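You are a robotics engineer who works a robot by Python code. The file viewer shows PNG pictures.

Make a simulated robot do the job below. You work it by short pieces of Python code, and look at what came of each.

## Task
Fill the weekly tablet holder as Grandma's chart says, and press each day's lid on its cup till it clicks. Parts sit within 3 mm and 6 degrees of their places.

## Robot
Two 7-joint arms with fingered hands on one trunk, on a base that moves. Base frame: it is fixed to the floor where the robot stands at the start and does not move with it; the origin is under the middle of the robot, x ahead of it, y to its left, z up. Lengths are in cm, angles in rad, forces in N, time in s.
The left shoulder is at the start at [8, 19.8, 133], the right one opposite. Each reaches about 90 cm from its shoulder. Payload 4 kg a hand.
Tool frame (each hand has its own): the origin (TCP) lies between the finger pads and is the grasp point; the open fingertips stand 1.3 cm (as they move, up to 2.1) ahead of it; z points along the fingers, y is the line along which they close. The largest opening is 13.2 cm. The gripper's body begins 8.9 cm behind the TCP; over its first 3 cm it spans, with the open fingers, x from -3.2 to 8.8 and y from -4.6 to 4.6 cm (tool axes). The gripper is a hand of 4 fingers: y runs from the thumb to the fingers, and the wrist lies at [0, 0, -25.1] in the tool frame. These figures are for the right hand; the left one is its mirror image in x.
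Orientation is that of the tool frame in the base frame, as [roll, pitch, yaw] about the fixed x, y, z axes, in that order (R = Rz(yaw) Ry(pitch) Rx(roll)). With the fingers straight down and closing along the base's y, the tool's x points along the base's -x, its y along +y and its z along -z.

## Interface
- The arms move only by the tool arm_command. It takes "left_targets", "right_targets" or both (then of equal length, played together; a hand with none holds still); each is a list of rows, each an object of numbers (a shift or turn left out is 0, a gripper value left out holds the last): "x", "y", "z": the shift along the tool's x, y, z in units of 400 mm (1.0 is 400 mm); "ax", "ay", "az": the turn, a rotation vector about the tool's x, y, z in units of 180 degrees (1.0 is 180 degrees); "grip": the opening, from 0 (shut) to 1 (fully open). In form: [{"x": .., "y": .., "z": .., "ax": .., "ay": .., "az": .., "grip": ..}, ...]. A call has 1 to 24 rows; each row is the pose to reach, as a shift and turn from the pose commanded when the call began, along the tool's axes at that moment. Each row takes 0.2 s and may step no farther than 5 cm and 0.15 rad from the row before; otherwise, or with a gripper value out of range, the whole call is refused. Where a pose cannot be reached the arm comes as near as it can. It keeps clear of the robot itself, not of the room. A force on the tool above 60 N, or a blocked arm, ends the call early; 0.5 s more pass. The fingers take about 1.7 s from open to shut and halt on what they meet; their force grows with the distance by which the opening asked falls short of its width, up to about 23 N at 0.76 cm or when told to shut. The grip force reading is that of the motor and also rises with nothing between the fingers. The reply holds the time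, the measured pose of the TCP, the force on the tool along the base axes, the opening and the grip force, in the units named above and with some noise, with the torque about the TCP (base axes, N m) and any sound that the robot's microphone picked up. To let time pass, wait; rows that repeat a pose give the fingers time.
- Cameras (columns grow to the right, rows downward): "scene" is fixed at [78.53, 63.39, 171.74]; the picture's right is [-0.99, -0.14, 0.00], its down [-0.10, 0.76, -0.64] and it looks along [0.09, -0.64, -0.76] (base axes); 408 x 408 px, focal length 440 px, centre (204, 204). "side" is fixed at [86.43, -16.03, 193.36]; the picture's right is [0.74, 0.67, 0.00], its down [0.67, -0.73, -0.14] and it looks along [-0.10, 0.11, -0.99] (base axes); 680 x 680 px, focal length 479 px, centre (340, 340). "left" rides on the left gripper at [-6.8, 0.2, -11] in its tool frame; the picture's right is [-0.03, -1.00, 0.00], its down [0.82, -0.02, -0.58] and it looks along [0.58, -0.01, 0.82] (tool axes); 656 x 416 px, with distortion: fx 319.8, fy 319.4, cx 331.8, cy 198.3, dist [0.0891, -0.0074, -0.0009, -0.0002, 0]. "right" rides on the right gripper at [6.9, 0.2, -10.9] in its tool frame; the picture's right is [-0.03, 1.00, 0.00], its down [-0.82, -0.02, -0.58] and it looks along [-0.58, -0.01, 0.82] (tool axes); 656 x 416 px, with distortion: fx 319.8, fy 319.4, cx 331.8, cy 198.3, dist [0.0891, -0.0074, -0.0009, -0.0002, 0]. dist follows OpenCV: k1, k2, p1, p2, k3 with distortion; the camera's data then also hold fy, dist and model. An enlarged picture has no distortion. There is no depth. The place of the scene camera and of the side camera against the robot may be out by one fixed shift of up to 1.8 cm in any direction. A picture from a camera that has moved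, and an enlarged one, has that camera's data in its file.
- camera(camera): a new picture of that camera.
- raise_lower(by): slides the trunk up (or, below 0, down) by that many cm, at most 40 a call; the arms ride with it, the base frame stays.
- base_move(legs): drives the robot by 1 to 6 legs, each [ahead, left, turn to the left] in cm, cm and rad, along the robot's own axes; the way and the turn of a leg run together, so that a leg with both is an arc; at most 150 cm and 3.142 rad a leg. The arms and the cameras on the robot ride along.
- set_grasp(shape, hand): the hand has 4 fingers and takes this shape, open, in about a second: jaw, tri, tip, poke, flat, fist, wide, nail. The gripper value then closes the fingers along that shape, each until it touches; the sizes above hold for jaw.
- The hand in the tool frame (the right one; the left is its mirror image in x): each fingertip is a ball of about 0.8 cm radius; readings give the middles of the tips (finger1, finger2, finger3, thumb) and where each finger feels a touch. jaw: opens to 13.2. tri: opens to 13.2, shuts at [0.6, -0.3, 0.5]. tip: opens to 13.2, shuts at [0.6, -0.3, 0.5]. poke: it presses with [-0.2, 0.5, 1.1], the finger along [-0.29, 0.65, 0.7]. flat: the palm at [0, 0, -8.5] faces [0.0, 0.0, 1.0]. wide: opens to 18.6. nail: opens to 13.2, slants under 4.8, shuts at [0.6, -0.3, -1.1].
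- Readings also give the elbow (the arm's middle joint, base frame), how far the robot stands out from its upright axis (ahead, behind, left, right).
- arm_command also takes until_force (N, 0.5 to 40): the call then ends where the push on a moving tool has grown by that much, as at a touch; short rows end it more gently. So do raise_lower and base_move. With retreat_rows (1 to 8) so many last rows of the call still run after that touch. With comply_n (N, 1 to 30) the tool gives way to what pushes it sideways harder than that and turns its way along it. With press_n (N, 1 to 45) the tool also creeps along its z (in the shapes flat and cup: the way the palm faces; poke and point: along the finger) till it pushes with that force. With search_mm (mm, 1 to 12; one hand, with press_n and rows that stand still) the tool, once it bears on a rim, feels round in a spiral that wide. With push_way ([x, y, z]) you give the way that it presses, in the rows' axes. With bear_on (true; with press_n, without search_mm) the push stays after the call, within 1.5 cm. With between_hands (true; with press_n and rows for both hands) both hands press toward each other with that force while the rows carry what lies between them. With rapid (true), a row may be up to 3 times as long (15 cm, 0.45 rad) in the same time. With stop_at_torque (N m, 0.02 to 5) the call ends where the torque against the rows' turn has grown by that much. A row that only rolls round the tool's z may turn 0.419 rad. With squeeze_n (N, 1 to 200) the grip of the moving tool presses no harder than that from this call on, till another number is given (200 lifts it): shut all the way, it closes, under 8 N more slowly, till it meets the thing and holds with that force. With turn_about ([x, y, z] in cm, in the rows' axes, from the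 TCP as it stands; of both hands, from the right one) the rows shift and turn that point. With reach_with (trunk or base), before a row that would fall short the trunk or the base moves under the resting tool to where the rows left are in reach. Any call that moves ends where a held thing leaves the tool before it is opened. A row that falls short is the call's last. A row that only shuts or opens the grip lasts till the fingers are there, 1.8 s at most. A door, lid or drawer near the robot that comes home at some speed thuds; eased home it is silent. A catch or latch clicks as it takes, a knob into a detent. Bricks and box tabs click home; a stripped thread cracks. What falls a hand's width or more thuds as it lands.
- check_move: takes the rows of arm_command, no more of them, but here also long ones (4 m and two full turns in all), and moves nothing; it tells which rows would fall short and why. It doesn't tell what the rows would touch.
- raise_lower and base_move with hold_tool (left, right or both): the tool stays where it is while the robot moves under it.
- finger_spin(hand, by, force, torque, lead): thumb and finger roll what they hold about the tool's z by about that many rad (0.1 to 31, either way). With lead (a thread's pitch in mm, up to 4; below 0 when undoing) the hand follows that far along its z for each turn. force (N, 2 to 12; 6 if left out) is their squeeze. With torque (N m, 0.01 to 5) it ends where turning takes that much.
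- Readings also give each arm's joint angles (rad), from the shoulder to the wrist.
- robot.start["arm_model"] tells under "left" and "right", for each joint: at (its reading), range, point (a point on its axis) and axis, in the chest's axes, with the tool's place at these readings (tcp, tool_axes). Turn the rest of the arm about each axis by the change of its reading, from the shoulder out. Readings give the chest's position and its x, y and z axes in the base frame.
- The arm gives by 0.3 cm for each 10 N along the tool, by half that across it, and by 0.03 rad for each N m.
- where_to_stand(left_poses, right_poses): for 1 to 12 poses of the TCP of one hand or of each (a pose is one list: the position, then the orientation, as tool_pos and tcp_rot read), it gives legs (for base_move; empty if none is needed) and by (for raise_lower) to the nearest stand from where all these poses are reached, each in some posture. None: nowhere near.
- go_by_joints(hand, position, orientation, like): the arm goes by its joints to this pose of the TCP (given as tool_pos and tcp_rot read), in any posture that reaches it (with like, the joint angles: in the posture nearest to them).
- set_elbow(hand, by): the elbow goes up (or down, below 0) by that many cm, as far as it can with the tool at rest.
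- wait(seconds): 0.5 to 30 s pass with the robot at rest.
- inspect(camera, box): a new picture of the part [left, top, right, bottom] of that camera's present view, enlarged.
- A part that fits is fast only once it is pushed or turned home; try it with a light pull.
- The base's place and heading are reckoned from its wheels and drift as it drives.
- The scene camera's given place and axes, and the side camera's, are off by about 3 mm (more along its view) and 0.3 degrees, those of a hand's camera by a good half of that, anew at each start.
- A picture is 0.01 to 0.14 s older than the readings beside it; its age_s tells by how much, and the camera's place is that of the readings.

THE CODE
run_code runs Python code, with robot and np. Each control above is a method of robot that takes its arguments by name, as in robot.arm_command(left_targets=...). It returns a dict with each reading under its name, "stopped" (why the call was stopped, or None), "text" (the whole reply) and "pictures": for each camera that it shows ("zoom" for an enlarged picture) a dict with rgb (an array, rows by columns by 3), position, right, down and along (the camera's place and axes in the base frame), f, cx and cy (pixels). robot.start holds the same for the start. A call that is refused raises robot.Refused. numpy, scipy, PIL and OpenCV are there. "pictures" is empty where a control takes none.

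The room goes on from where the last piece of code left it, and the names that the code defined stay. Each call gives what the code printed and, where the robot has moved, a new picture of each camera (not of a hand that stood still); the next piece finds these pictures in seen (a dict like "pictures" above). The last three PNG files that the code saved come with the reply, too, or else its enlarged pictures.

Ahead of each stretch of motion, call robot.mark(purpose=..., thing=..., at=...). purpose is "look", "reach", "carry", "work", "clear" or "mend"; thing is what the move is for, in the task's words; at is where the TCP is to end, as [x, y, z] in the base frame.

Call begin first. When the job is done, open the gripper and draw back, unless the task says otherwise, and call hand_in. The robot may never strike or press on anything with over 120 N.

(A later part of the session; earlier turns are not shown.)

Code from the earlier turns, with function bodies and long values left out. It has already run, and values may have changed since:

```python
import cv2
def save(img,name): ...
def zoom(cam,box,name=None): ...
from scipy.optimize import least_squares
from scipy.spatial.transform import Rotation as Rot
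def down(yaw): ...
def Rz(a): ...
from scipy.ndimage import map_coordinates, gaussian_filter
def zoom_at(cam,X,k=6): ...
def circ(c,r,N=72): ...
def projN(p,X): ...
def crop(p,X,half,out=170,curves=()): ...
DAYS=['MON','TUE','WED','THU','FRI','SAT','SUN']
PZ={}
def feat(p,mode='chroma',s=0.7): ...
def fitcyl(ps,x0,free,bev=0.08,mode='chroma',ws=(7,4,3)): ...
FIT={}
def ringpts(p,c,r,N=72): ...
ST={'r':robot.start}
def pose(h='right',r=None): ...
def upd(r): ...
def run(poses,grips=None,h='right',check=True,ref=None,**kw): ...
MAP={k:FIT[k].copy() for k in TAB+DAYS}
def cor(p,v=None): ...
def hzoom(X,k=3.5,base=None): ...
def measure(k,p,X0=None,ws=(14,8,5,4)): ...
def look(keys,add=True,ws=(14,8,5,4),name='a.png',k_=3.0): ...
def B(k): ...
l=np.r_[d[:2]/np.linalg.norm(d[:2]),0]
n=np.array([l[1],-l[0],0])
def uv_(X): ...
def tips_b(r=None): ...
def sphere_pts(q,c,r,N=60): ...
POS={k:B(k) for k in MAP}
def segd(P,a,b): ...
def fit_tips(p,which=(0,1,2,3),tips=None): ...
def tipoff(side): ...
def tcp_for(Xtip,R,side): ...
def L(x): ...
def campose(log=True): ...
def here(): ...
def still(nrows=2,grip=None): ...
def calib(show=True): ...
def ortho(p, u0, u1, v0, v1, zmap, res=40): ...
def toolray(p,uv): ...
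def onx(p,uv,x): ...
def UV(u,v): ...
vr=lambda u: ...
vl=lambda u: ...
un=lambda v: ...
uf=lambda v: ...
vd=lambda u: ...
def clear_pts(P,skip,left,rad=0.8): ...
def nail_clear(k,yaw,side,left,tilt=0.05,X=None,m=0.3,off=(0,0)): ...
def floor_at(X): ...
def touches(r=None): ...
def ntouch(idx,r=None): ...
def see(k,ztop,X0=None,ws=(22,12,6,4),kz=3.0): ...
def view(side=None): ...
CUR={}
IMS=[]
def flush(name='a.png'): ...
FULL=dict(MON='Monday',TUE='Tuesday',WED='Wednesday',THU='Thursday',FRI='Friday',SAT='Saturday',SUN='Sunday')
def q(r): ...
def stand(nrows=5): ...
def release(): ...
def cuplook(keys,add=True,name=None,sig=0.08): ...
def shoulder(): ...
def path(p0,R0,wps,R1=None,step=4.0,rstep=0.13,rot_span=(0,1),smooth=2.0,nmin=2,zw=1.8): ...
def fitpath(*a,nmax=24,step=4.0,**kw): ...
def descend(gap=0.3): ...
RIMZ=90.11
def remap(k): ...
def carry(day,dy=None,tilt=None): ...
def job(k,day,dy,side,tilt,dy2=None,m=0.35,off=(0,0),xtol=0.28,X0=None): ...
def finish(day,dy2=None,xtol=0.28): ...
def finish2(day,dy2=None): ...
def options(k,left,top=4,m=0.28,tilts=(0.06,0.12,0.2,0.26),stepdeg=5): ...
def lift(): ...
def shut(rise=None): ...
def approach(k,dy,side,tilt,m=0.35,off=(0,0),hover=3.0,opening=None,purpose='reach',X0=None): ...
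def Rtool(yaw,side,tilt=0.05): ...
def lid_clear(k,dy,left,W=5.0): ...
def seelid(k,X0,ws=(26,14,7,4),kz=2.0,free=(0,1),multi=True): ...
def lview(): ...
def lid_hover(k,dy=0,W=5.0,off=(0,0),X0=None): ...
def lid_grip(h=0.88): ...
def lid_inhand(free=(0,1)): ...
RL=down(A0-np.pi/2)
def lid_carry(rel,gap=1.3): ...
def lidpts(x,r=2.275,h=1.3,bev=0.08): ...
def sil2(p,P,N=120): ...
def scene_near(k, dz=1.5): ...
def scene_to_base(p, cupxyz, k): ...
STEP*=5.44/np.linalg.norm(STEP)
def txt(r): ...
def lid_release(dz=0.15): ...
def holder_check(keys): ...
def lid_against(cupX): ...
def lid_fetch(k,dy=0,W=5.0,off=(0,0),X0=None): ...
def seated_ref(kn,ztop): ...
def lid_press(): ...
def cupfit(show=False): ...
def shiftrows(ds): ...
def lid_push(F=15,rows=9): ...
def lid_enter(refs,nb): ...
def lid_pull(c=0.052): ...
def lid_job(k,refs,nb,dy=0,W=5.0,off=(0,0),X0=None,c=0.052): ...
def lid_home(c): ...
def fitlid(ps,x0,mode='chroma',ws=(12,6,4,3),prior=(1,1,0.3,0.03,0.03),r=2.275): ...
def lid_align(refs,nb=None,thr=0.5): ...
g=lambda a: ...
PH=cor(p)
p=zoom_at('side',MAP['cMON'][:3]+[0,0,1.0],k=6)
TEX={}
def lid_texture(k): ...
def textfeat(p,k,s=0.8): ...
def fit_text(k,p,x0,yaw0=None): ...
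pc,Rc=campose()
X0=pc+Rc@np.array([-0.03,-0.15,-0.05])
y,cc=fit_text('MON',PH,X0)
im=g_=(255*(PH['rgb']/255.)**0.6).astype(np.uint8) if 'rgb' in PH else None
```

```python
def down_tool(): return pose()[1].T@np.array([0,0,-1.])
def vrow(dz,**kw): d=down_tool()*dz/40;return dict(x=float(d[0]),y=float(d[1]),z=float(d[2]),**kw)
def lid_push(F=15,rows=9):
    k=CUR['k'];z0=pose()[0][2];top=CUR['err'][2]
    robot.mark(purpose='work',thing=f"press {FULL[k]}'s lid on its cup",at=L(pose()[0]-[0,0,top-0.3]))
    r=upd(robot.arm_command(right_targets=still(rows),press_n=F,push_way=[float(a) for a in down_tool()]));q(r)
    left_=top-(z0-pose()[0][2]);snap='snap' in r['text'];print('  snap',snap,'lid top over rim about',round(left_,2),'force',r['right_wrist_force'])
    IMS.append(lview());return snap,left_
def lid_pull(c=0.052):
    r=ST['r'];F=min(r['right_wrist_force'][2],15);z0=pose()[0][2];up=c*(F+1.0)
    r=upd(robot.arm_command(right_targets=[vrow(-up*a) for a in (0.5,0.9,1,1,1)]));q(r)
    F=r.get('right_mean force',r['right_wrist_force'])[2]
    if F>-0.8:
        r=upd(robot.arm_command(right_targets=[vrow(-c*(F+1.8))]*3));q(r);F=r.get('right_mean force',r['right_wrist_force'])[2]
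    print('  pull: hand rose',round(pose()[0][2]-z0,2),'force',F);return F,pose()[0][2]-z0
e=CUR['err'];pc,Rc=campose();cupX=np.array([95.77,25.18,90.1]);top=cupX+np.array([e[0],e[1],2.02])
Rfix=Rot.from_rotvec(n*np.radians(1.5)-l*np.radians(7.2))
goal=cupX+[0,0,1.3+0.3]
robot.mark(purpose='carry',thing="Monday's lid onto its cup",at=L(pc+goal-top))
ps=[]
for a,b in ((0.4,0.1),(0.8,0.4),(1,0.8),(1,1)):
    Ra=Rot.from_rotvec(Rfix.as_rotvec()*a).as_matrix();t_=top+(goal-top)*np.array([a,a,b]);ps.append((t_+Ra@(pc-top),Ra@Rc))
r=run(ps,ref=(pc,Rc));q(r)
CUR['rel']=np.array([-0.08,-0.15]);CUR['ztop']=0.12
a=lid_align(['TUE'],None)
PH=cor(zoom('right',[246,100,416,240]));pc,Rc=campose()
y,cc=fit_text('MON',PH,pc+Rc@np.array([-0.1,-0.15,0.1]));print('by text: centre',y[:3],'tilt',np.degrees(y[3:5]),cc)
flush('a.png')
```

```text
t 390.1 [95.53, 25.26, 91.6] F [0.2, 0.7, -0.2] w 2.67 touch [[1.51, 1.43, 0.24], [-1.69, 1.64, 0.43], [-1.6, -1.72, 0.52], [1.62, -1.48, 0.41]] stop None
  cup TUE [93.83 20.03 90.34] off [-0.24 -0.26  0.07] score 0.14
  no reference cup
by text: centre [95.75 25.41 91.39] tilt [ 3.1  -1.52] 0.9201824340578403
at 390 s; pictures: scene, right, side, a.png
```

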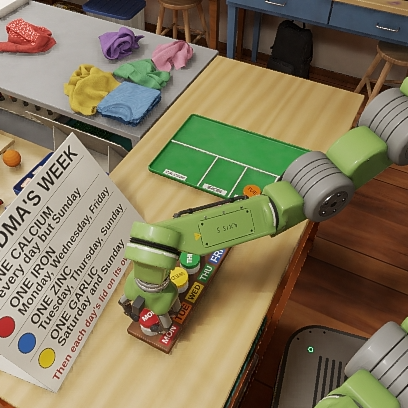

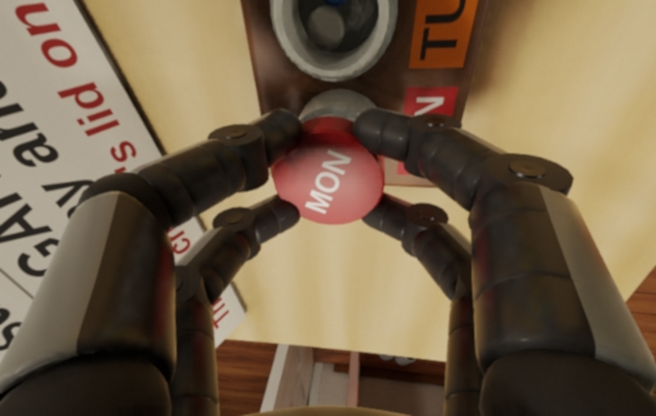

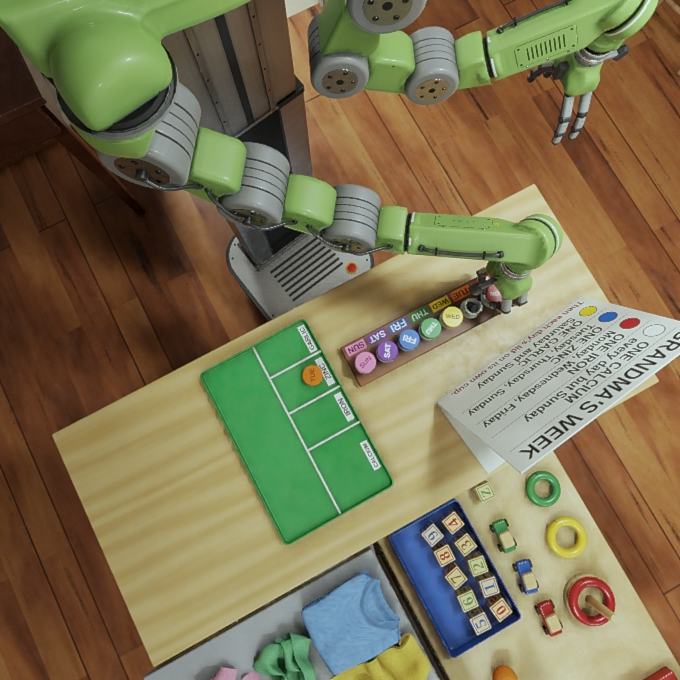

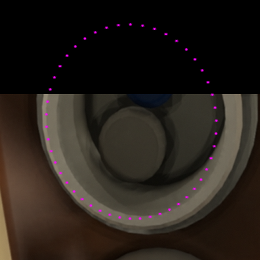

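```python
def ringscore(q_,X,rings):
    f=feat(q_,'rgb',1.0).mean(2);tot=0
    for rr,dz,w in rings:
        uv,nn=ringpts(q_,X+[0,0,dz],rr,120);ins=(uv[:,0]>4)&(uv[:,0]<651)&(uv[:,1]>4)&(uv[:,1]<412)
        a=map_coordinates(f,[(uv+nn*1.5)[:,1],(uv+nn*1.5)[:,0]],order=1,mode='nearest');b=map_coordinates(f,[(uv-nn*1.5)[:,1],(uv-nn*1.5)[:,0]],order=1,mode='nearest')
        tot+=w*np.sum(np.sqrt(np.abs(a-b))*ins)/max(ins.sum(),1)
    return tot
# cup profile from the side camera's clear view of Sunday's empty cup
ps_=PZ['cSUN'][0];c_=np.r_[FIT['cSUN'][:3]]
print([(round(rr,2),round(ringscore(ps_,c_,[(rr,0,1)]),1)) for rr in np.arange(1.5,2.35,0.04)])
print([(round(rr,2),round(ringscore(ps_,c_,[(rr,-1.05,1)]),1)) for rr in np.arange(2.0,2.4,0.04)])
q_=cor(zoom('right',[232,0,432,127]))
from scipy.optimize import minimize
cands=[]
for du in np.arange(-0.3,0.31,0.04):
    for dv in np.arange(-0.3,0.31,0.04):
        for z in (90.0,90.1,90.2):
            X=np.r_[93.9,20.1,z]+n*du+l*dv;cands.append((ringscore(q_,X,[(1.6,0,1)]),X))
cands.sort(key=lambda a:-a[0]);res_=[]
for s,X in cands[:6]:
    o=minimize(lambda v:-ringscore(q_,v,[(1.6,0,1)]),X,method='Nelder-Mead',options=dict(initial_simplex=X+np.vstack([np.zeros(3),np.eye(3)*0.03])));res_.append((-o.fun,o.x));print(round(-o.fun,2),o.x)
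Xb=max(res_,key=lambda a:a[0])[1]
im=(255*(q_['rgb']/255.)**0.6).astype(np.uint8)
for rr,dz,col in ((1.6,0,(255,0,255)),(1.9,0,(0,255,0)),(2.22,-1.05,(255,255,0))):
    for a in projN(q_,circ(Xb+[0,0,dz],rr,90))-0.5: cv2.circle(im,(int(round(a[0])),int(round(a[1]))),1,col,-1)
save(cv2.resize(im,None,fx=1.5,fy=1.5),'b.png')
```

```text
[(np.float64(1.5), np.float64(3.7)), (np.float64(1.54), np.float64(7.0)), (np.float64(1.58), np.float64(9.2)), (np.float64(1.62), np.float64(8.9)), (np.float64(1.66), np.float64(6.0)), (np.float64(1.7), np.float64(1.6)), (np.float64(1.74), np.float64(2.6)), (np.float64(1.78), np.float64(3.9)), (np.float64(1.82), np.float64(4.3)), (np.float64(1.86), np.float64(4.5)), (np.float64(1.9), np.float64(4.6)), (np.float64(1.94), np.float64(4.4)), (np.float64(1.98), np.float64(3.3)), (np.float64(2.02), np.float64(2.8)), (np.float64(2.06), np.float64(3.6)), (np.float64(2.1), np.float64(5.0)), (np.float64(2.14), np.float64(6.0)), (np.float64(2.18), np.float64(5.9)), (np.float64(2.22), np.float64(4.9)), (np.float64(2.26), np.float64(3.9)), (np.float64(2.3), np.float64(3.3)), (np.float64(2.34), np.float64(2.9))]
[(np.float64(2.0), np.float64(2.7)), (np.float64(2.04), np.float64(2.8)), (np.float64(2.08), np.float64(2.3)), (np.float64(2.12), np.float64(1.8)), (np.float64(2.16), np.float64(4.1)), (np.float64(2.2), np.float64(7.0)), (np.float64(2.24), np.float64(7.9)), (np.float64(2.28), np.float64(7.1)), (np.float64(2.32), np.float64(4.9)), (np.float64(2.36), np.float64(3.5))]
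4.44 [93.67 20.07 90.18]
4.44 [93.67 20.07 90.18]
4.44 [93.67 20.07 90.18]
4.44 [93.67 20.07 90.18]
4.44 [93.67 20.07 90.18]
4.44 [93.67 20.07 90.18]
at 390 s; pictures: b.png
```

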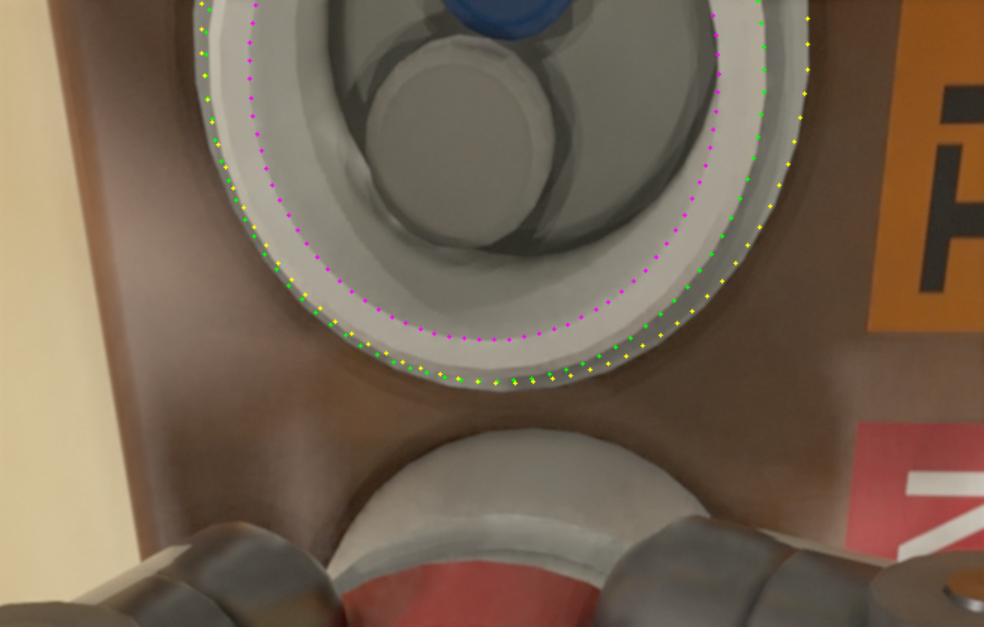

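```python
cupX=Xb-STEP;print(cupX)
lid_against(cupX);print('by text',uv_(y[:3]-cupX),y[2]-cupX[2])
a=np.hstack([cv2.resize(i,(520,520),interpolation=cv2.INTER_CUBIC) for i in IMS]);IMS.clear();save((255*(a/255.)**0.7).astype(np.uint8),'a.png')
p=zoom_at('side',MAP['cMON'][:3]+[0,0,1.0],k=6);save(cv2.resize(g(p['rgb'][190:490,190:490]),None,fx=2.4,fy=2.4,interpolation=cv2.INTER_CUBIC),'c.png');PSIDE=p
```

```text
[95.52 25.19 90.18]
   edges used [97, 61]
  lid against the cup (u,v) [0.09 0.  ] top over rim 1.66 tilt [-2.1   1.13] score 0.72 in hand [-0.04 -0.17 -0.06]
by text [0.14 0.29] 1.2042826809101683
at 390 s; pictures: a.png, c.png
```

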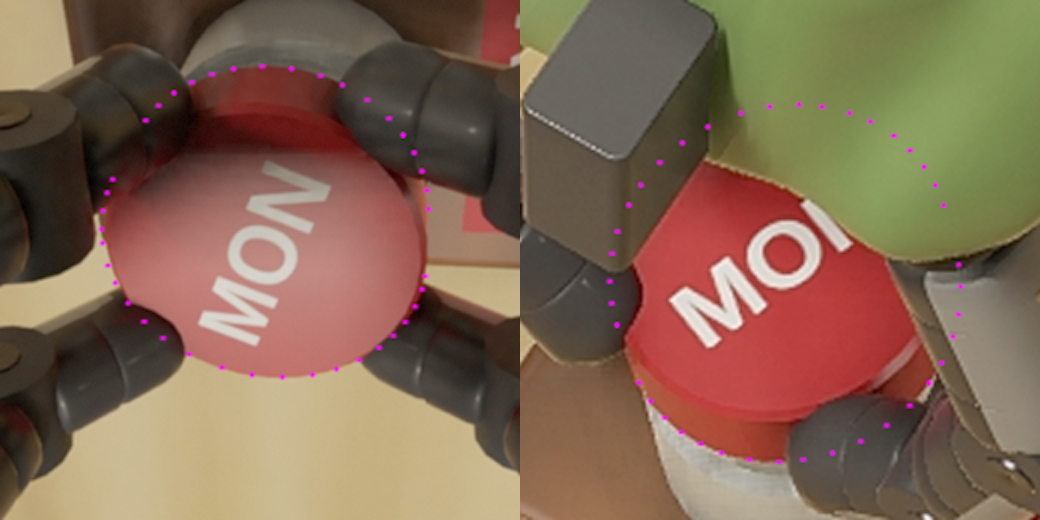

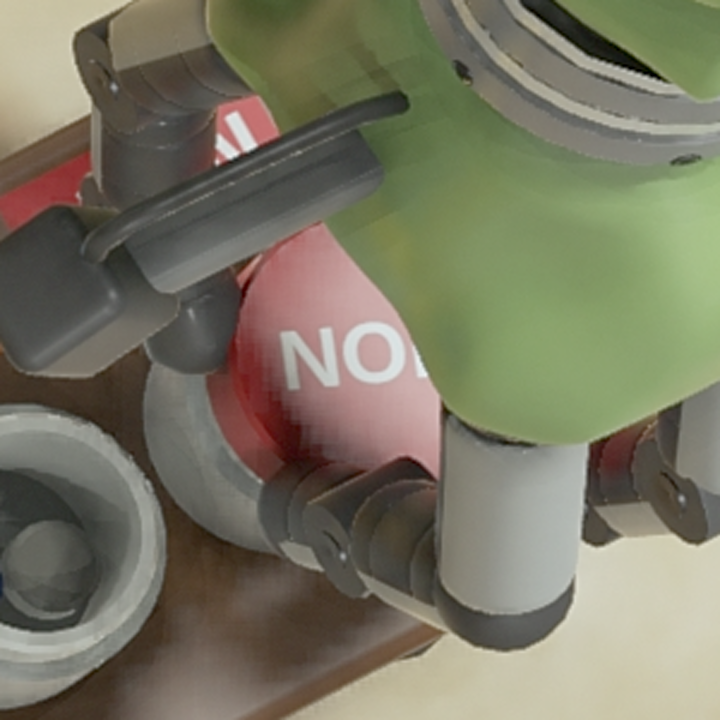

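```python
def enter2(e):
    pc,Rc=campose();z0=pose()[0][2];drop=e[2]-0.85
    r=run([(pc-[e[0],e[1],drop*b],Rc) for b in (0.05,0.28,0.55,0.8,1)],ref=(pc,Rc),until_force=3.5);q(r)
    top=e[2]-(z0-pose()[0][2]);print('  entered to',round(top,2));CUR['err']=np.r_[0,0,top]
    return top<1.12 or not r['stopped']
if enter2(n*0.11+l*0.02+[0,0,1.62]): ok=lid_home(0.058)
flush('a.png')
p=zoom_at('scene',MAP['cMON'][:3]+[0,0,0.0],k=5); save(cv2.resize(p['rgb'],None,fx=1.5,fy=1.5,interpolation=cv2.INTER_CUBIC),'c.png')
```

```text
t 391.6 [95.54, 25.25, 90.98] F [1.2, 0.8, 0.5] w 2.68 touch [[1.51, 1.37, 0.33], [-1.61, 1.7, 0.42], [-1.55, -1.79, 0.4], [1.59, -1.52, 0.36]] stop None
  entered to 1.0
  t 393.9 [95.44, 25.26, 90.62] F [-2.27, -2.99, 12.79] w 2.69 touch [[1.5, 1.36, 0.5], [-1.61, 1.58, 0.49], [-1.67, -1.86, 0.33], [1.61, -1.46, 0.32]] stop None
  snap False lid top over rim about 0.64 force [-2.4, -3.9, 14.6]
STOP no snap
at 394 s; pictures: scene, right, side, a.png, c.png
```

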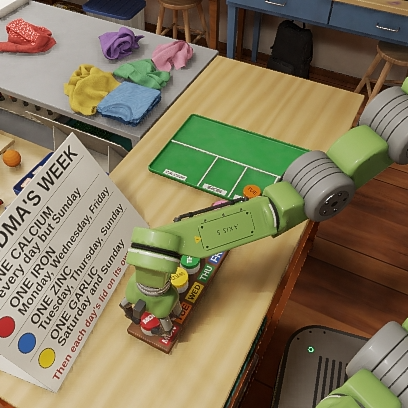

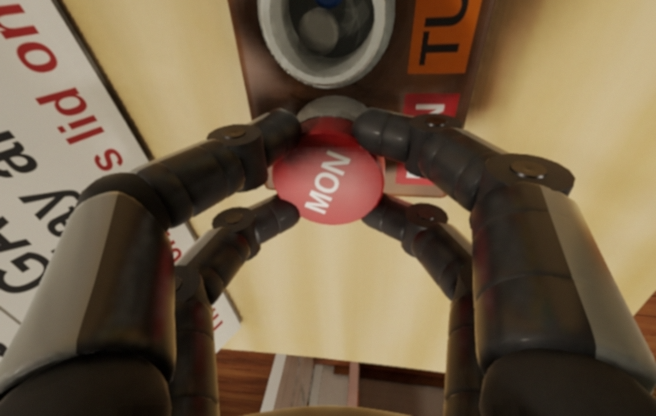

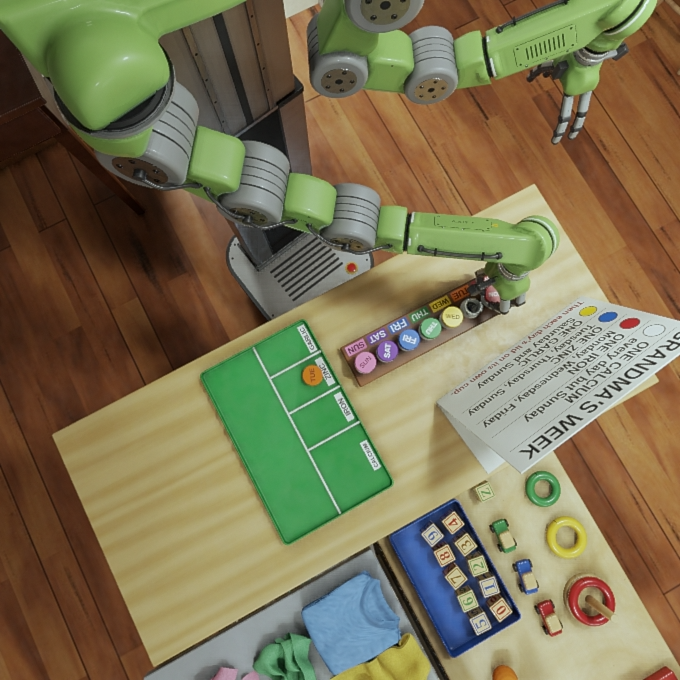

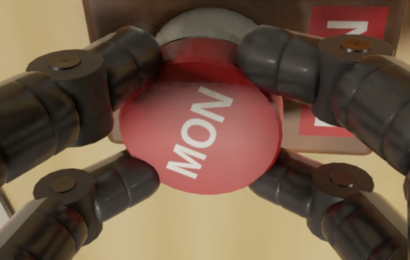

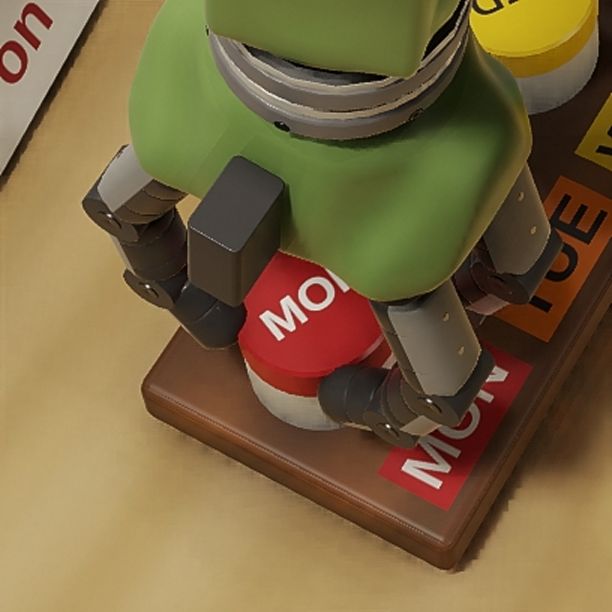

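```python
def ringfit2(k,X0,box=[232,0,432,127]):
    q_=cor(zoom('right',box));cands=[]
    rings=[(1.6,0,1),(2.24,-1.05,0.4)]
    for du in np.arange(-0.35,0.36,0.05):
        for dv in np.arange(-0.35,0.36,0.05):
            for z in (90.0,90.1,90.2,90.3):
                X=np.r_[X0[:2],z]+n*du+l*dv;cands.append((ringscore(q_,X,rings[:1]),X))
    cands.sort(key=lambda a:-a[0]);res_=[]
    for s,X in cands[:5]:
        o=minimize(lambda v:-ringscore(q_,v,rings[:1]),X,method='Nelder-Mead',options=dict(initial_simplex=X+np.vstack([np.zeros(3),np.eye(3)*0.03])));res_.append((-o.fun,o.x))
    s,Xb=max(res_,key=lambda a:a[0]);d=np.linalg.norm(Xb-q_['position']);IMS.append(crop(q_,Xb,3.0*q_['f']/d,260,[circ(Xb,1.6,144)]));print('ring',Xb,s);return Xb
Xb=ringfit2('TUE',[93.75,20.1]);lid_against(Xb-STEP);print(ST['r']['right_torque'],ST['r']['right_fingertips']);flush('a.png')
p=zoom('right',[246,80,416,220]);save(g(p['rgb']),'b.png')
p=zoom_at('scene',MAP['cMON'][:3]+[0,0,0.0],k=6);save(cv2.resize(g(p['rgb'][100:340,80:320]),None,fx=3,fy=3,interpolation=cv2.INTER_CUBIC),'c.png')
```

```text
ring [93.78 20.21 90.24] 4.645348326177823
   edges used [96, 61]
  lid against the cup (u,v) [0.   0.04] top over rim 0.62 tilt [-1.37  2.43] score 0.74 in hand [-0.02 -0.18 -0.07]
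[-0.15, 0.23, 0.0] [[1.81, 1.61, 0.35], [-1.8, 1.94, 0.42], [-1.84, -2.13, 0.38], [1.87, -1.64, 0.31]]
at 394 s; pictures: a.png, b.png, c.png
```

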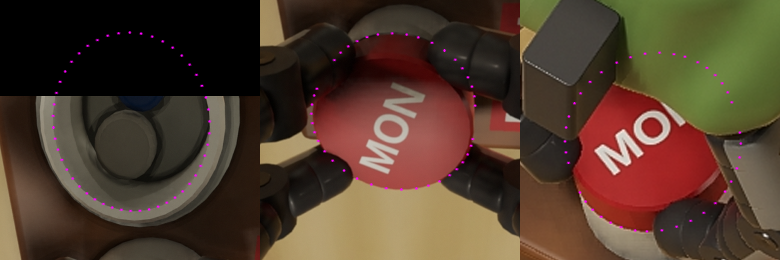

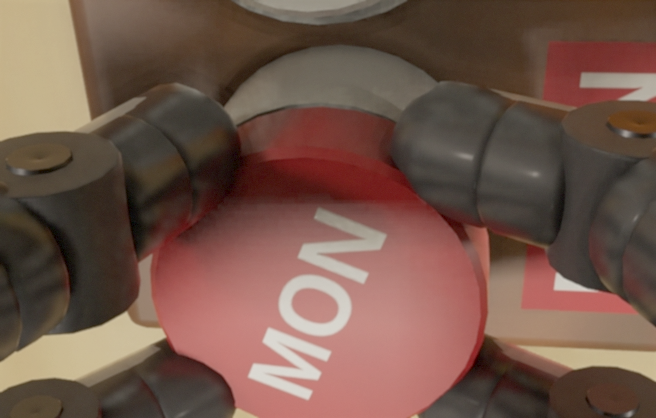

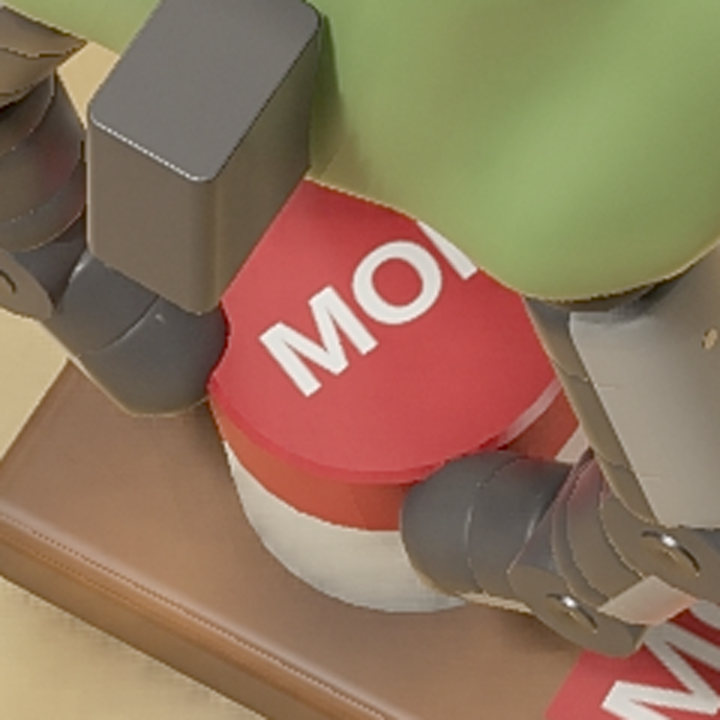

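```python
CUR['err']=np.r_[0,0,0.62]
snap,left_=lid_push(22,7)
flush('a.png')
p=zoom_at('scene',MAP['cMON'][:3]+[0,0,0.0],k=6);save(cv2.resize(g(p['rgb'][100:340,80:320]),None,fx=3,fy=3,interpolation=cv2.INTER_CUBIC),'c.png')
```

```text
t 395.7 [95.4, 25.34, 90.38] F [-5.24, -4.15, 20.05] w 2.83 touch [[1.58, 1.3, 0.33], [-1.62, 1.6, 0.32], [-1.55, -1.9, 0.39], [1.77, -1.44, 0.34]] stop None heard: snap
  snap True lid top over rim about 0.38 force [-7.5, -4.3, 23.4]
at 396 s; pictures: scene, side, a.png, c.png
```

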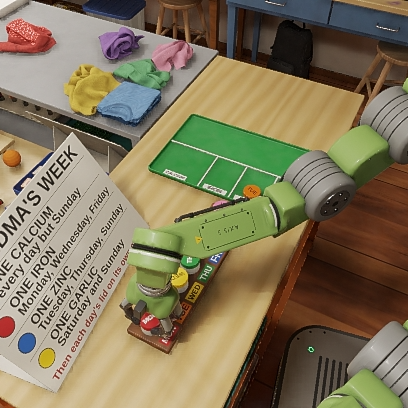

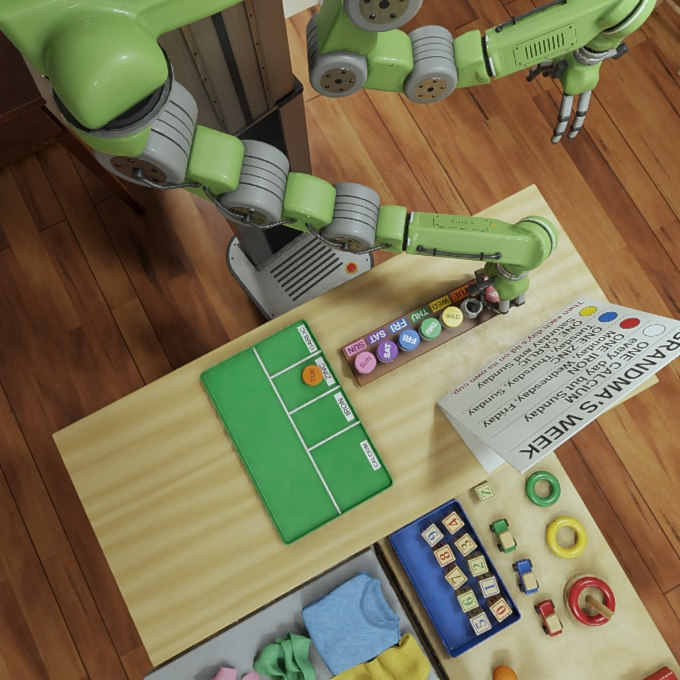

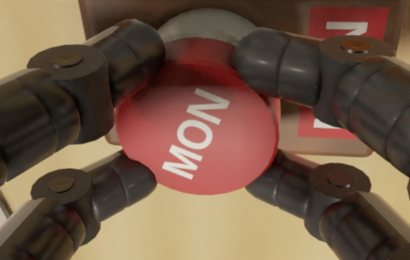

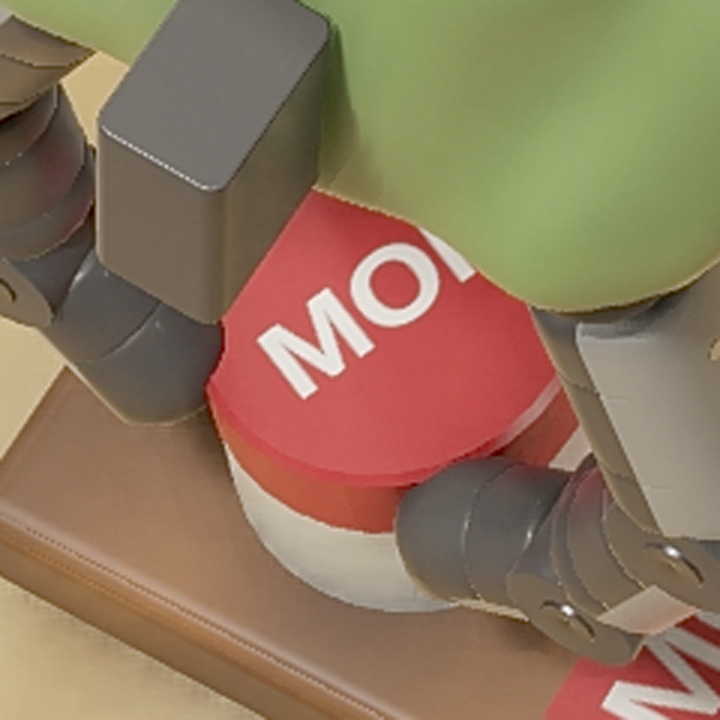

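```python
def lid_pull(c=0.052):
    r=ST['r'];F=r['right_wrist_force'][2]-0.7;z0=pose()[0][2];up=c*(F+1.0)
    r=upd(robot.arm_command(right_targets=[vrow(-up*a) for a in (0.5,0.9,1,1,1)]));q(r)
    F=r.get('right_mean force',r['right_wrist_force'])[2]
    if F>-0.8:
        r=upd(robot.arm_command(right_targets=[vrow(-c*(F+1.8))]*3));q(r);F=r.get('right_mean force',r['right_wrist_force'])[2]
    print('  pull: hand rose',round(pose()[0][2]-z0,2),'force',F);return F,pose()[0][2]-z0
F,rose=lid_pull(0.058)
_grip=lid_grip
lid_grip=lambda h: _grip(0.86)
if F<-0.8:
    lid_release(0.1)
    if lid_fetch('TUE',0,W=4.8,off=(0,-0.2),X0=POS['TUE']+[0.05,0.0,0]):
        a=lid_align([],'WED')
flush('a.png')
p=zoom_at('scene',MAP['cTUE'][:3]+[0,0,1.0],k=5); save(cv2.resize(p['rgb'],None,fx=1.5,fy=1.5,interpolation=cv2.INTER_CUBIC),'c.png')
```

```text
t 396.8 [95.48, 25.4, 90.63] F [-0.52, -0.35, -0.22] w 2.78 touch [[1.55, 1.34, 0.24], [-1.62, 1.46, 0.45], [-1.56, -1.84, 0.39], [1.71, -1.44, 0.29]] stop None heard: pop
  t 397.5 [95.44, 25.39, 90.65] F [0.33, 0.5, -0.52] w 2.78 touch [[1.51, 1.25, 0.19], [-1.55, 1.53, 0.38], [-1.51, -1.73, 0.46], [1.66, -1.42, 0.37]] stop None
  pull: hand rose 0.27 force -0.52
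at 398 s; pictures: scene, side, c.png
```

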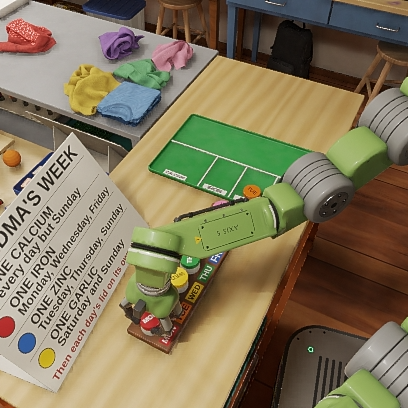

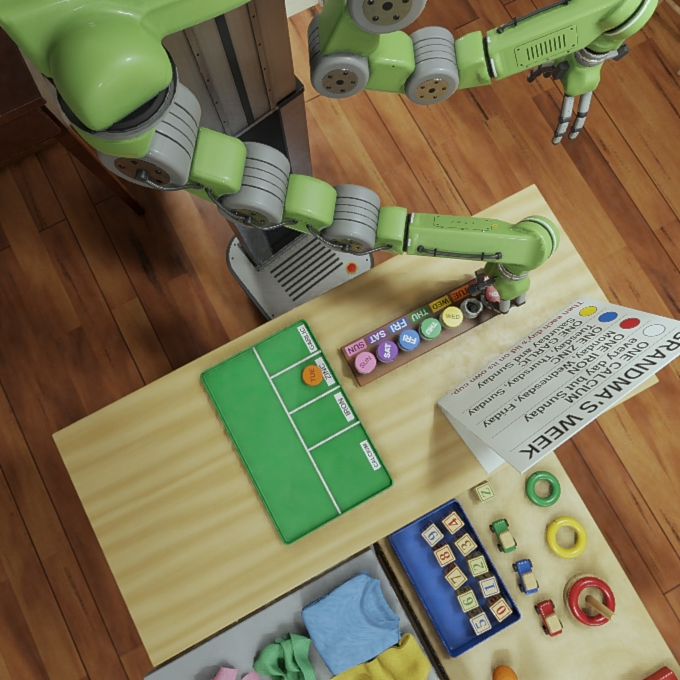

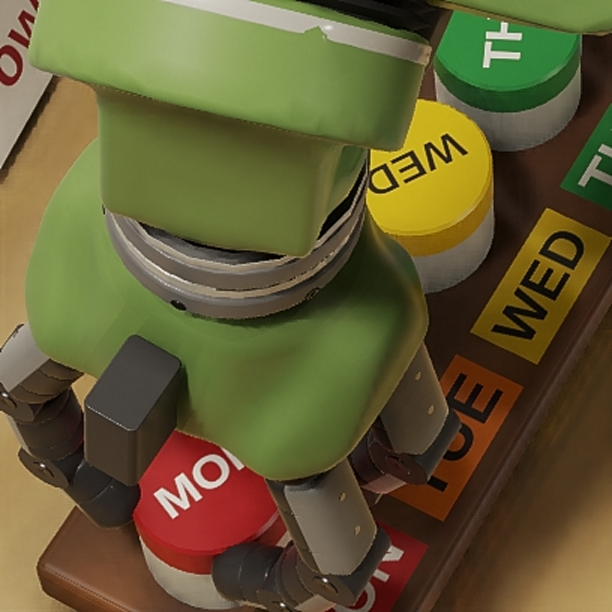

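```python
pc,Rc=campose()
robot.mark(purpose='mend',thing="lift Monday's lid clear and set it on again",at=L(pc+[0,0,1.3]))
r=upd(robot.arm_command(right_targets=[vrow(-z) for z in (0.3,0.8,1.2,1.3)]));q(r)
Xb=ringfit2('TUE',[93.75,20.1]);CUR['ztop']=0.05;lid_against(Xb-STEP)
flush('a.png')
p=zoom('right',[246,80,416,240]);save(g(p['rgb']),'b.png')
p=zoom_at('scene',MAP['cMON'][:3]+[0,0,0.5],k=6);save(cv2.resize(g(p['rgb'][100:340,80:320]),None,fx=3,fy=3,interpolation=cv2.INTER_CUBIC),'c.png')
```

```text
t 398.8 [95.58, 25.25, 91.95] F [-0.1, 0.6, 0.4] w 2.77 touch [[1.54, 1.24, 0.19], [-1.61, 1.48, 0.27], [-1.55, -1.82, 0.38], [1.7, -1.47, 0.27]] stop None
ring [93.83 20.21 90.05] 4.195383284199379
   edges used [94, 60]
  lid against the cup (u,v) [ 0.02 -0.02] top over rim 2.07 tilt [-3.55  1.5 ] score 0.74 in hand [-0.04 -0.23 -0.13]
at 399 s; pictures: scene, right, side, a.png, b.png, c.png
```

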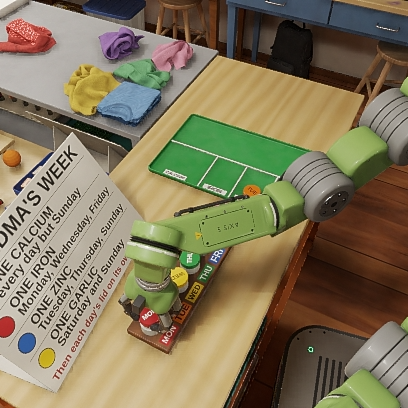

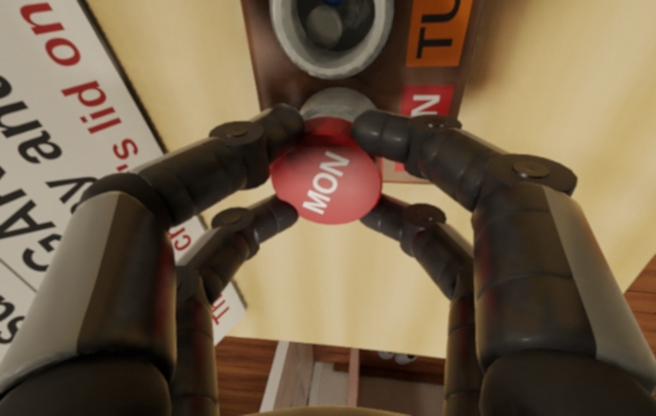

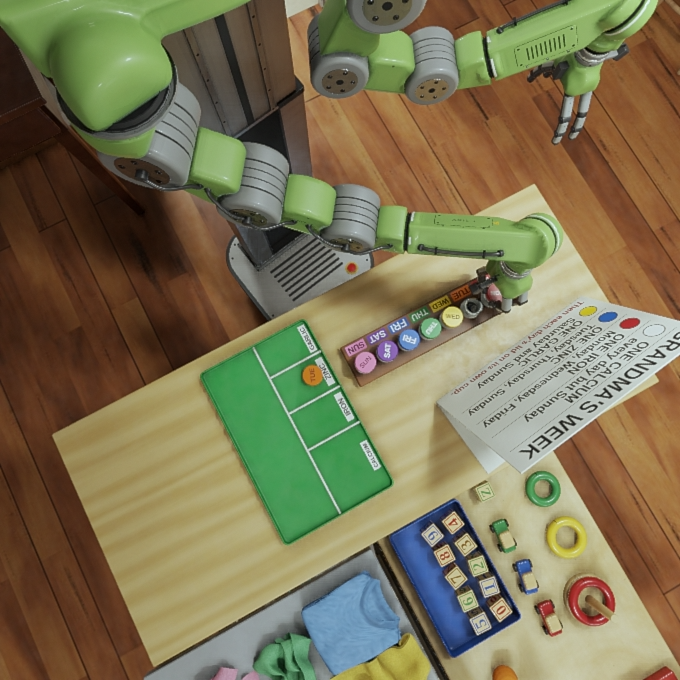

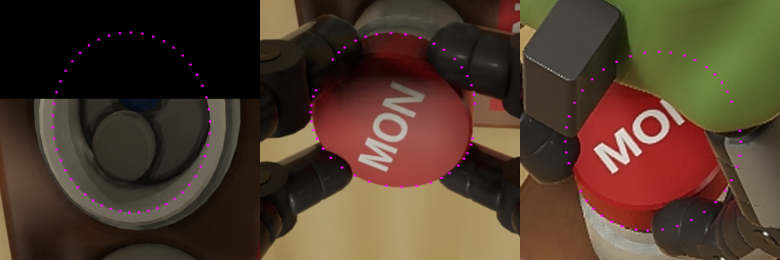

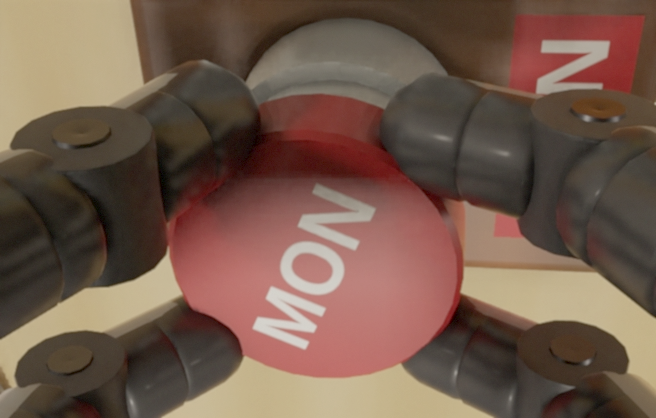

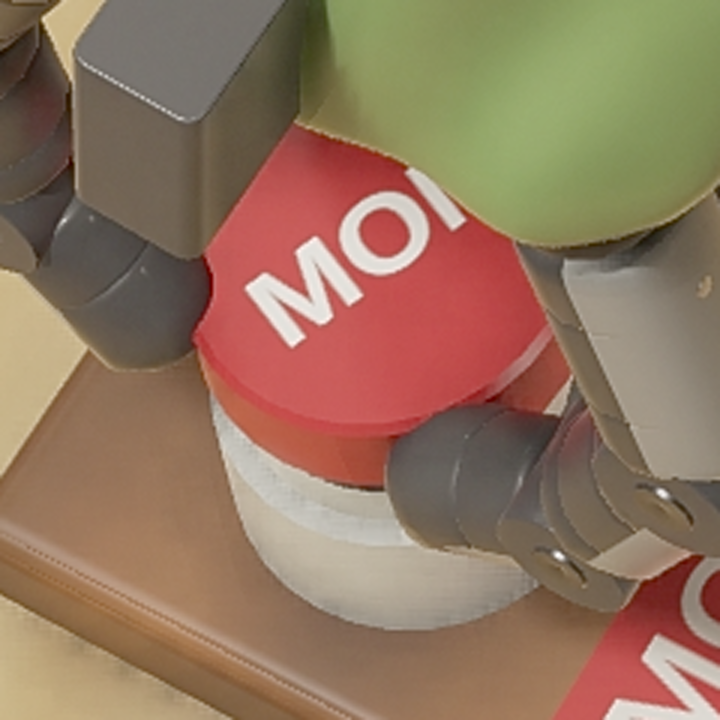

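```python
pc,Rc=campose();e=CUR['err'];z0=pose()[0][2];drop=e[2]-0.68
r=run([(pc-[e[0]*.5,e[1]*.5,drop*b],Rc) for b in (0.25,0.5,0.7,0.87,1)],ref=(pc,Rc),until_force=3);q(r);top=e[2]-(z0-pose()[0][2]);print('top',top)
if top<1.1:
    pc,Rc=campose();lidtop=pc+Rc@np.array([-0.04,-0.23,-0.13])
    r=upd(robot.arm_command(right_targets=still(2,5.0/13.2)));q(r)
    goal=np.r_[lidtop[:2],lidtop[2]-(top-0.55)-0.0]
    ps=[(pc+(goal-pc)*a,Rc@Rot.from_rotvec(Rot.from_matrix(Rc.T@RL).as_rotvec()*a).as_matrix()) for a in (0.35,0.75,1)]
    r=run(ps,ref=(pc,Rc));q(r);CUR['R']=RL
    Xb=ringfit2('TUE',[93.8,20.15]);CUR['rel']=np.zeros(2);CUR['ztop']=0.12;lid_against(Xb-STEP);IMS.append(lview())
flush('a.png')
p=zoom_at('scene',MAP['cMON'][:3]+[0,0,0.0],k=6);save(cv2.resize(g(p['rgb'][100:340,80:320]),None,fx=3,fy=3,interpolation=cv2.INTER_CUBIC),'c.png')
```

```text
t 400.1 [95.42, 25.22, 90.61] F [-0.5, 0.4, 2.6] w 2.59 touch [[1.53, 1.35, 0.19], [-1.68, 1.52, 0.4], [-1.66, -1.93, 0.44], [1.72, -1.41, 0.48]] stop None
top 0.7346136096889353
  t 401.7 [95.4, 25.31, 90.5] F [-0.31, 0.14, 1.23] w 5.03 touch None stop None heard: snap
  t 402.9 [95.76, 25.31, 90.45] F [0.6, 0.0, 0.3] w 5.02 touch None stop None
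ring [93.9  20.04 90.05] 4.283839655983477
   edges used [120, 64]
  lid against the cup (u,v) [0.05 0.05] top over rim 0.58 tilt [-2.3  0.4] score 0.77 in hand [-0.01  0.01 -0.14]
at 403 s; pictures: scene, right, side, a.png, c.png
```

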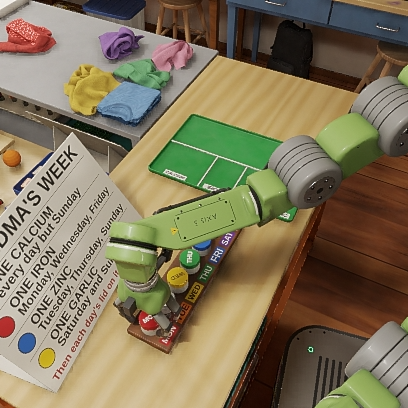

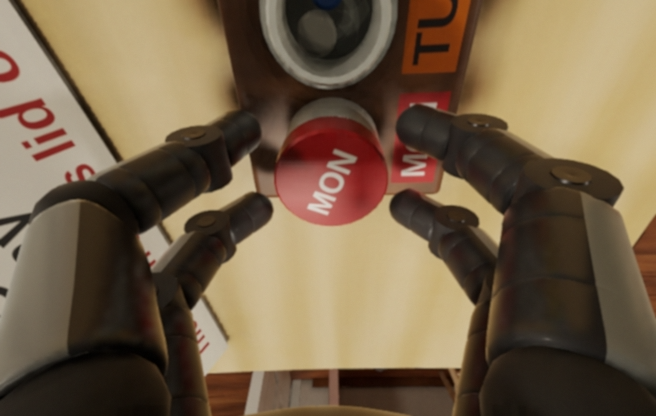

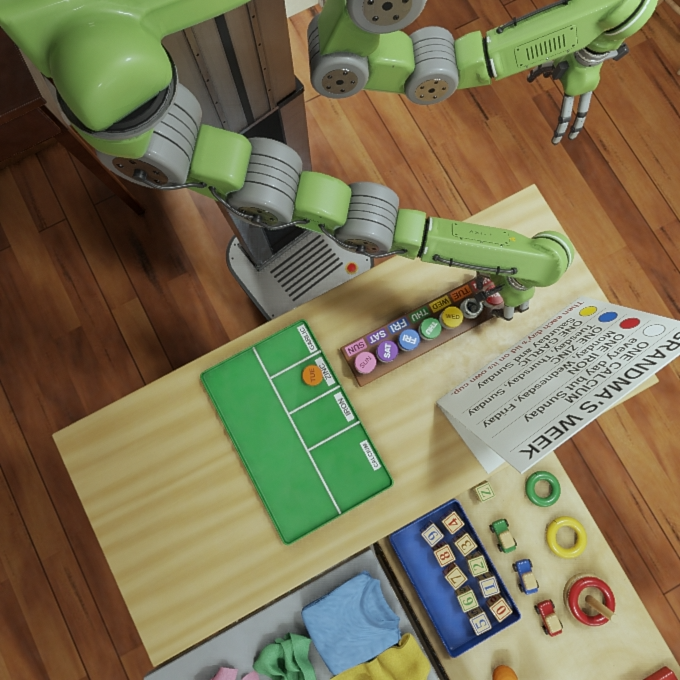

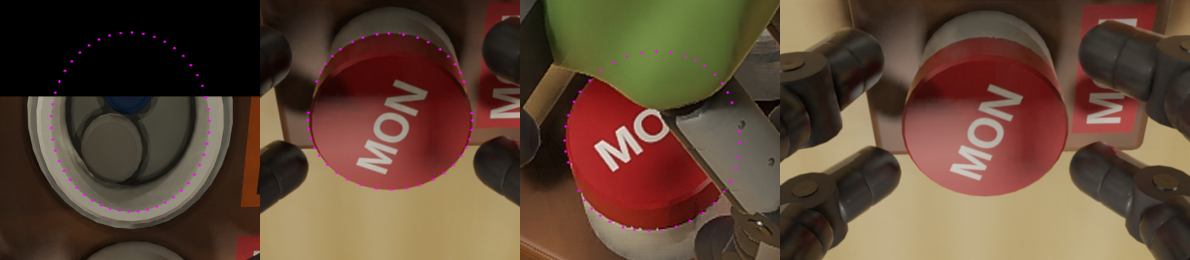

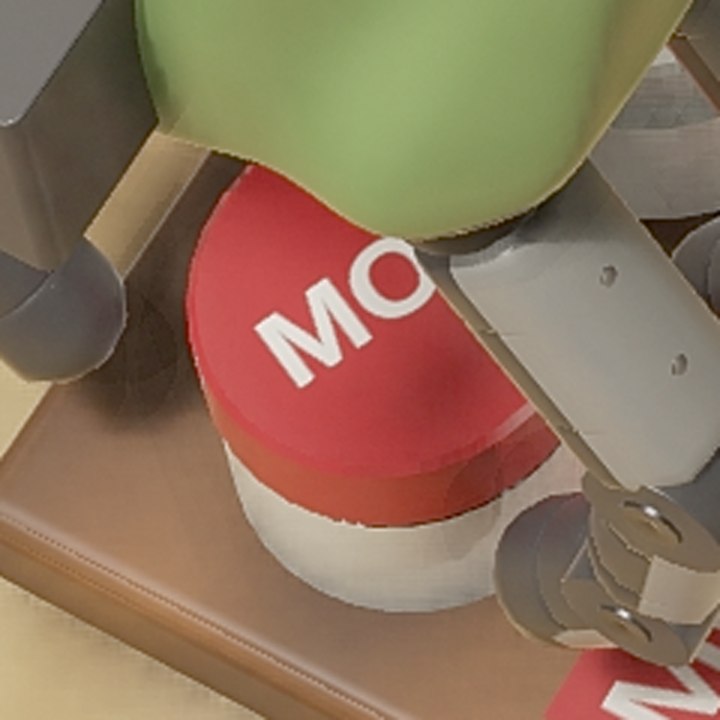

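```python
print(CUR)
print(pose())
```

```text
{'k': 'MON', 'side': 1, 'R': array([[-0.34, -0.94, -0.  ],
       [-0.94,  0.34,  0.  ],
       [ 0.  ,  0.  , -1.  ]]), 'tilt': 0.08, 'off': array([0., 0., 0.]), 'w': 5.0, 'X': array([ 96.25, -27.25,  86.81]), 'rel': array([0., 0.]), 'day': 'SUN', 'tg': array([85.29, -3.59, 90.65]), 'ztop': 0.12, 'err': array([0.07, 0.03, 0.58])}
(array([95.76, 25.31, 90.45]), array([[-0.33, -0.94, -0.  ],
       [-0.94,  0.33, -0.  ],
       [ 0.  ,  0.  , -1.  ]]))
at 403 s; pictures: none, as the robot has not moved
```

```python
print(ST['r']['text'])
robot.mark(purpose='work',thing="press Monday's lid on its cup",at=L(pose()[0]))
r=upd(robot.arm_command(right_targets=still(3,0),squeeze_n=200));q(r)
print(r['text'])
IMS.append(lview());flush('a')
```

```text
clock: 402.9
left_tool_pos: [77.55, 60.54, 101.02]
left_tcp_rot: [3.141, -0.002, -2.103]
left_wrist_force: [0.0, 0.2, 0.0]
left_torque: [-0.02, -0.01, -0.02]
left_grip_width: 13.17
left_finger_force: 0.0
left_shape: jaw
left_fingertips: [[-1.85, 7.51, 0.48], [1.85, 7.46, 0.51], [1.8, -7.38, 0.45], [-1.75, -7.32, 0.43]]
left_joint angles: [0.976, -0.398, 1.494, 0.967, 1.836, 2.869, -2.655]
left_elbow: [57.68, 39.6, 114.78]
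right_tool_pos: [95.76, 25.31, 90.45]
right_tcp_rot: [3.139, -0.004, -1.911]
right_wrist_force: [0.6, 0.0, 0.3]
right_torque: [0.01, 0.0, 0.03]
right_grip_width: 5.02
right_finger_force: 0.0
right_shape: jaw
right_fingertips: [[1.78, 3.28, 0.62], [-1.81, 3.26, 0.44], [-1.84, -3.2, 0.41], [1.73, -3.34, 0.47]]
right_joint angles: [-0.721, 0.96, 0.017, 0.609, 2.512, 1.936, 0.274]
right_elbow: [69.74, 8.96, 119.13]
right joints allow a turn about the tool's z of: [2.618, -3.316]
trunk travel left (down, up): [-76.0, 8.0]
robot x, y, heading: [39.91, 13.73, -0.156]
stands out: [60.5, 27.5, 61.3, 29.1]
chest position: [40.1, 14.09, 134.94]
chest axes: [[0.9874, -0.1583, -0.0019], [0.1583, 0.9874, -0.002], [0.0022, 0.0016, 1.0]]
  t 405.7 [95.82, 25.23, 90.55] F [0.03, 0.13, 0.08] w 2.55 touch [[1.45, 1.55, 0.34], [-1.52, 1.6, 0.37], [-1.42, -1.72, 0.39], [1.6, -1.47, 0.35]] stop None
clock: 405.7
left_tool_pos: [77.59, 60.52, 101.01]
left_tcp_rot: [3.139, -0.002, -2.103]
left_wrist_force: [-1.0, -1.4, -0.3]
left_mean force: [0.06, 0.12, 0.02]
left_torque: [0.0, -0.02, 0.02]
left_grip_width: 13.17
left_finger_force: 0.0
left_shape: jaw
left_fingertips: [[-1.85, 7.51, 0.48], [1.85, 7.46, 0.51], [1.8, -7.38, 0.45], [-1.75, -7.32, 0.43]]
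left_joint angles: [0.977, -0.398, 1.496, 0.965, 1.836, 2.869, -2.655]
left_elbow: [57.68, 39.6, 114.78]
right_tool_pos: [95.82, 25.23, 90.55]
right_tcp_rot: [3.141, 0.0, -1.908]
right_wrist_force: [0.1, 0.1, -0.2]
right_mean force: [0.03, 0.13, 0.08]
right_torque: [0.06, -0.02, 0.05]
right_grip_width: 2.55
right_finger_force: 22.5
right_shape: jaw
right_fingertips: [[1.82, 1.78, 0.36], [-1.76, 1.93, 0.42], [-1.84, -2.05, 0.46], [1.88, -1.83, 0.38]]
right_touch: [[1.45, 1.55, 0.34], [-1.52, 1.6, 0.37], [-1.42, -1.72, 0.39], [1.6, -1.47, 0.35]]
right_joint angles: [-0.719, 0.951, 0.024, 0.618, 2.51, 1.943, 0.269]
right_elbow: [69.8, 8.9, 118.8]
right joints allow a turn about the tool's z of: [2.618, -3.316]
trunk travel left (down, up): [-76.0, 8.0]
robot x, y, heading: [39.91, 13.73, -0.156]
stands out: [59.9, 27.5, 61.3, 29.1]
chest position: [40.18, 14.15, 134.98]
chest axes: [[0.9874, -0.1584, -0.0025], [0.1584, 0.9874, -0.002], [0.0027, 0.0016, 1.0]]
Traceback (most recent call last):
  File "code94", line 5, in <module>
    IMS.append(lview());flush('a')
                        ~~~~~^^^^^
  File "code33", line 28, in flush
    save(np.vstack([np.pad(np.hstack(r_),((0,0),(0,W-sum(i.shape[1] for i in r_)),(0,0))) for r_ in rows]),name);IMS.clear()
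    ~~~~^^^^^^^^^^^^^^^^^^^^^^^^^^^^^^^^^^^^^^^^^^^^^^^^^^^^^^^^^^^^^^^^^^^^^^^^^^^^^^^^^^^^^^^^^^^^^^^^^^^^^^^^
  File "code1", line 3, in save
    def save(img,name): Image.fromarray(np.asarray(img).astype(np.uint8)).save(name)
                        ~~~~~~~~~~~~~~~~~~~~~~~~~~~~~~~~~~~~~~~~~~~~~~~~~~~~~~^^^^^^
ValueError: unknown file extension:
at 406 s; pictures: scene, right, side, 1162_zoom.png
```

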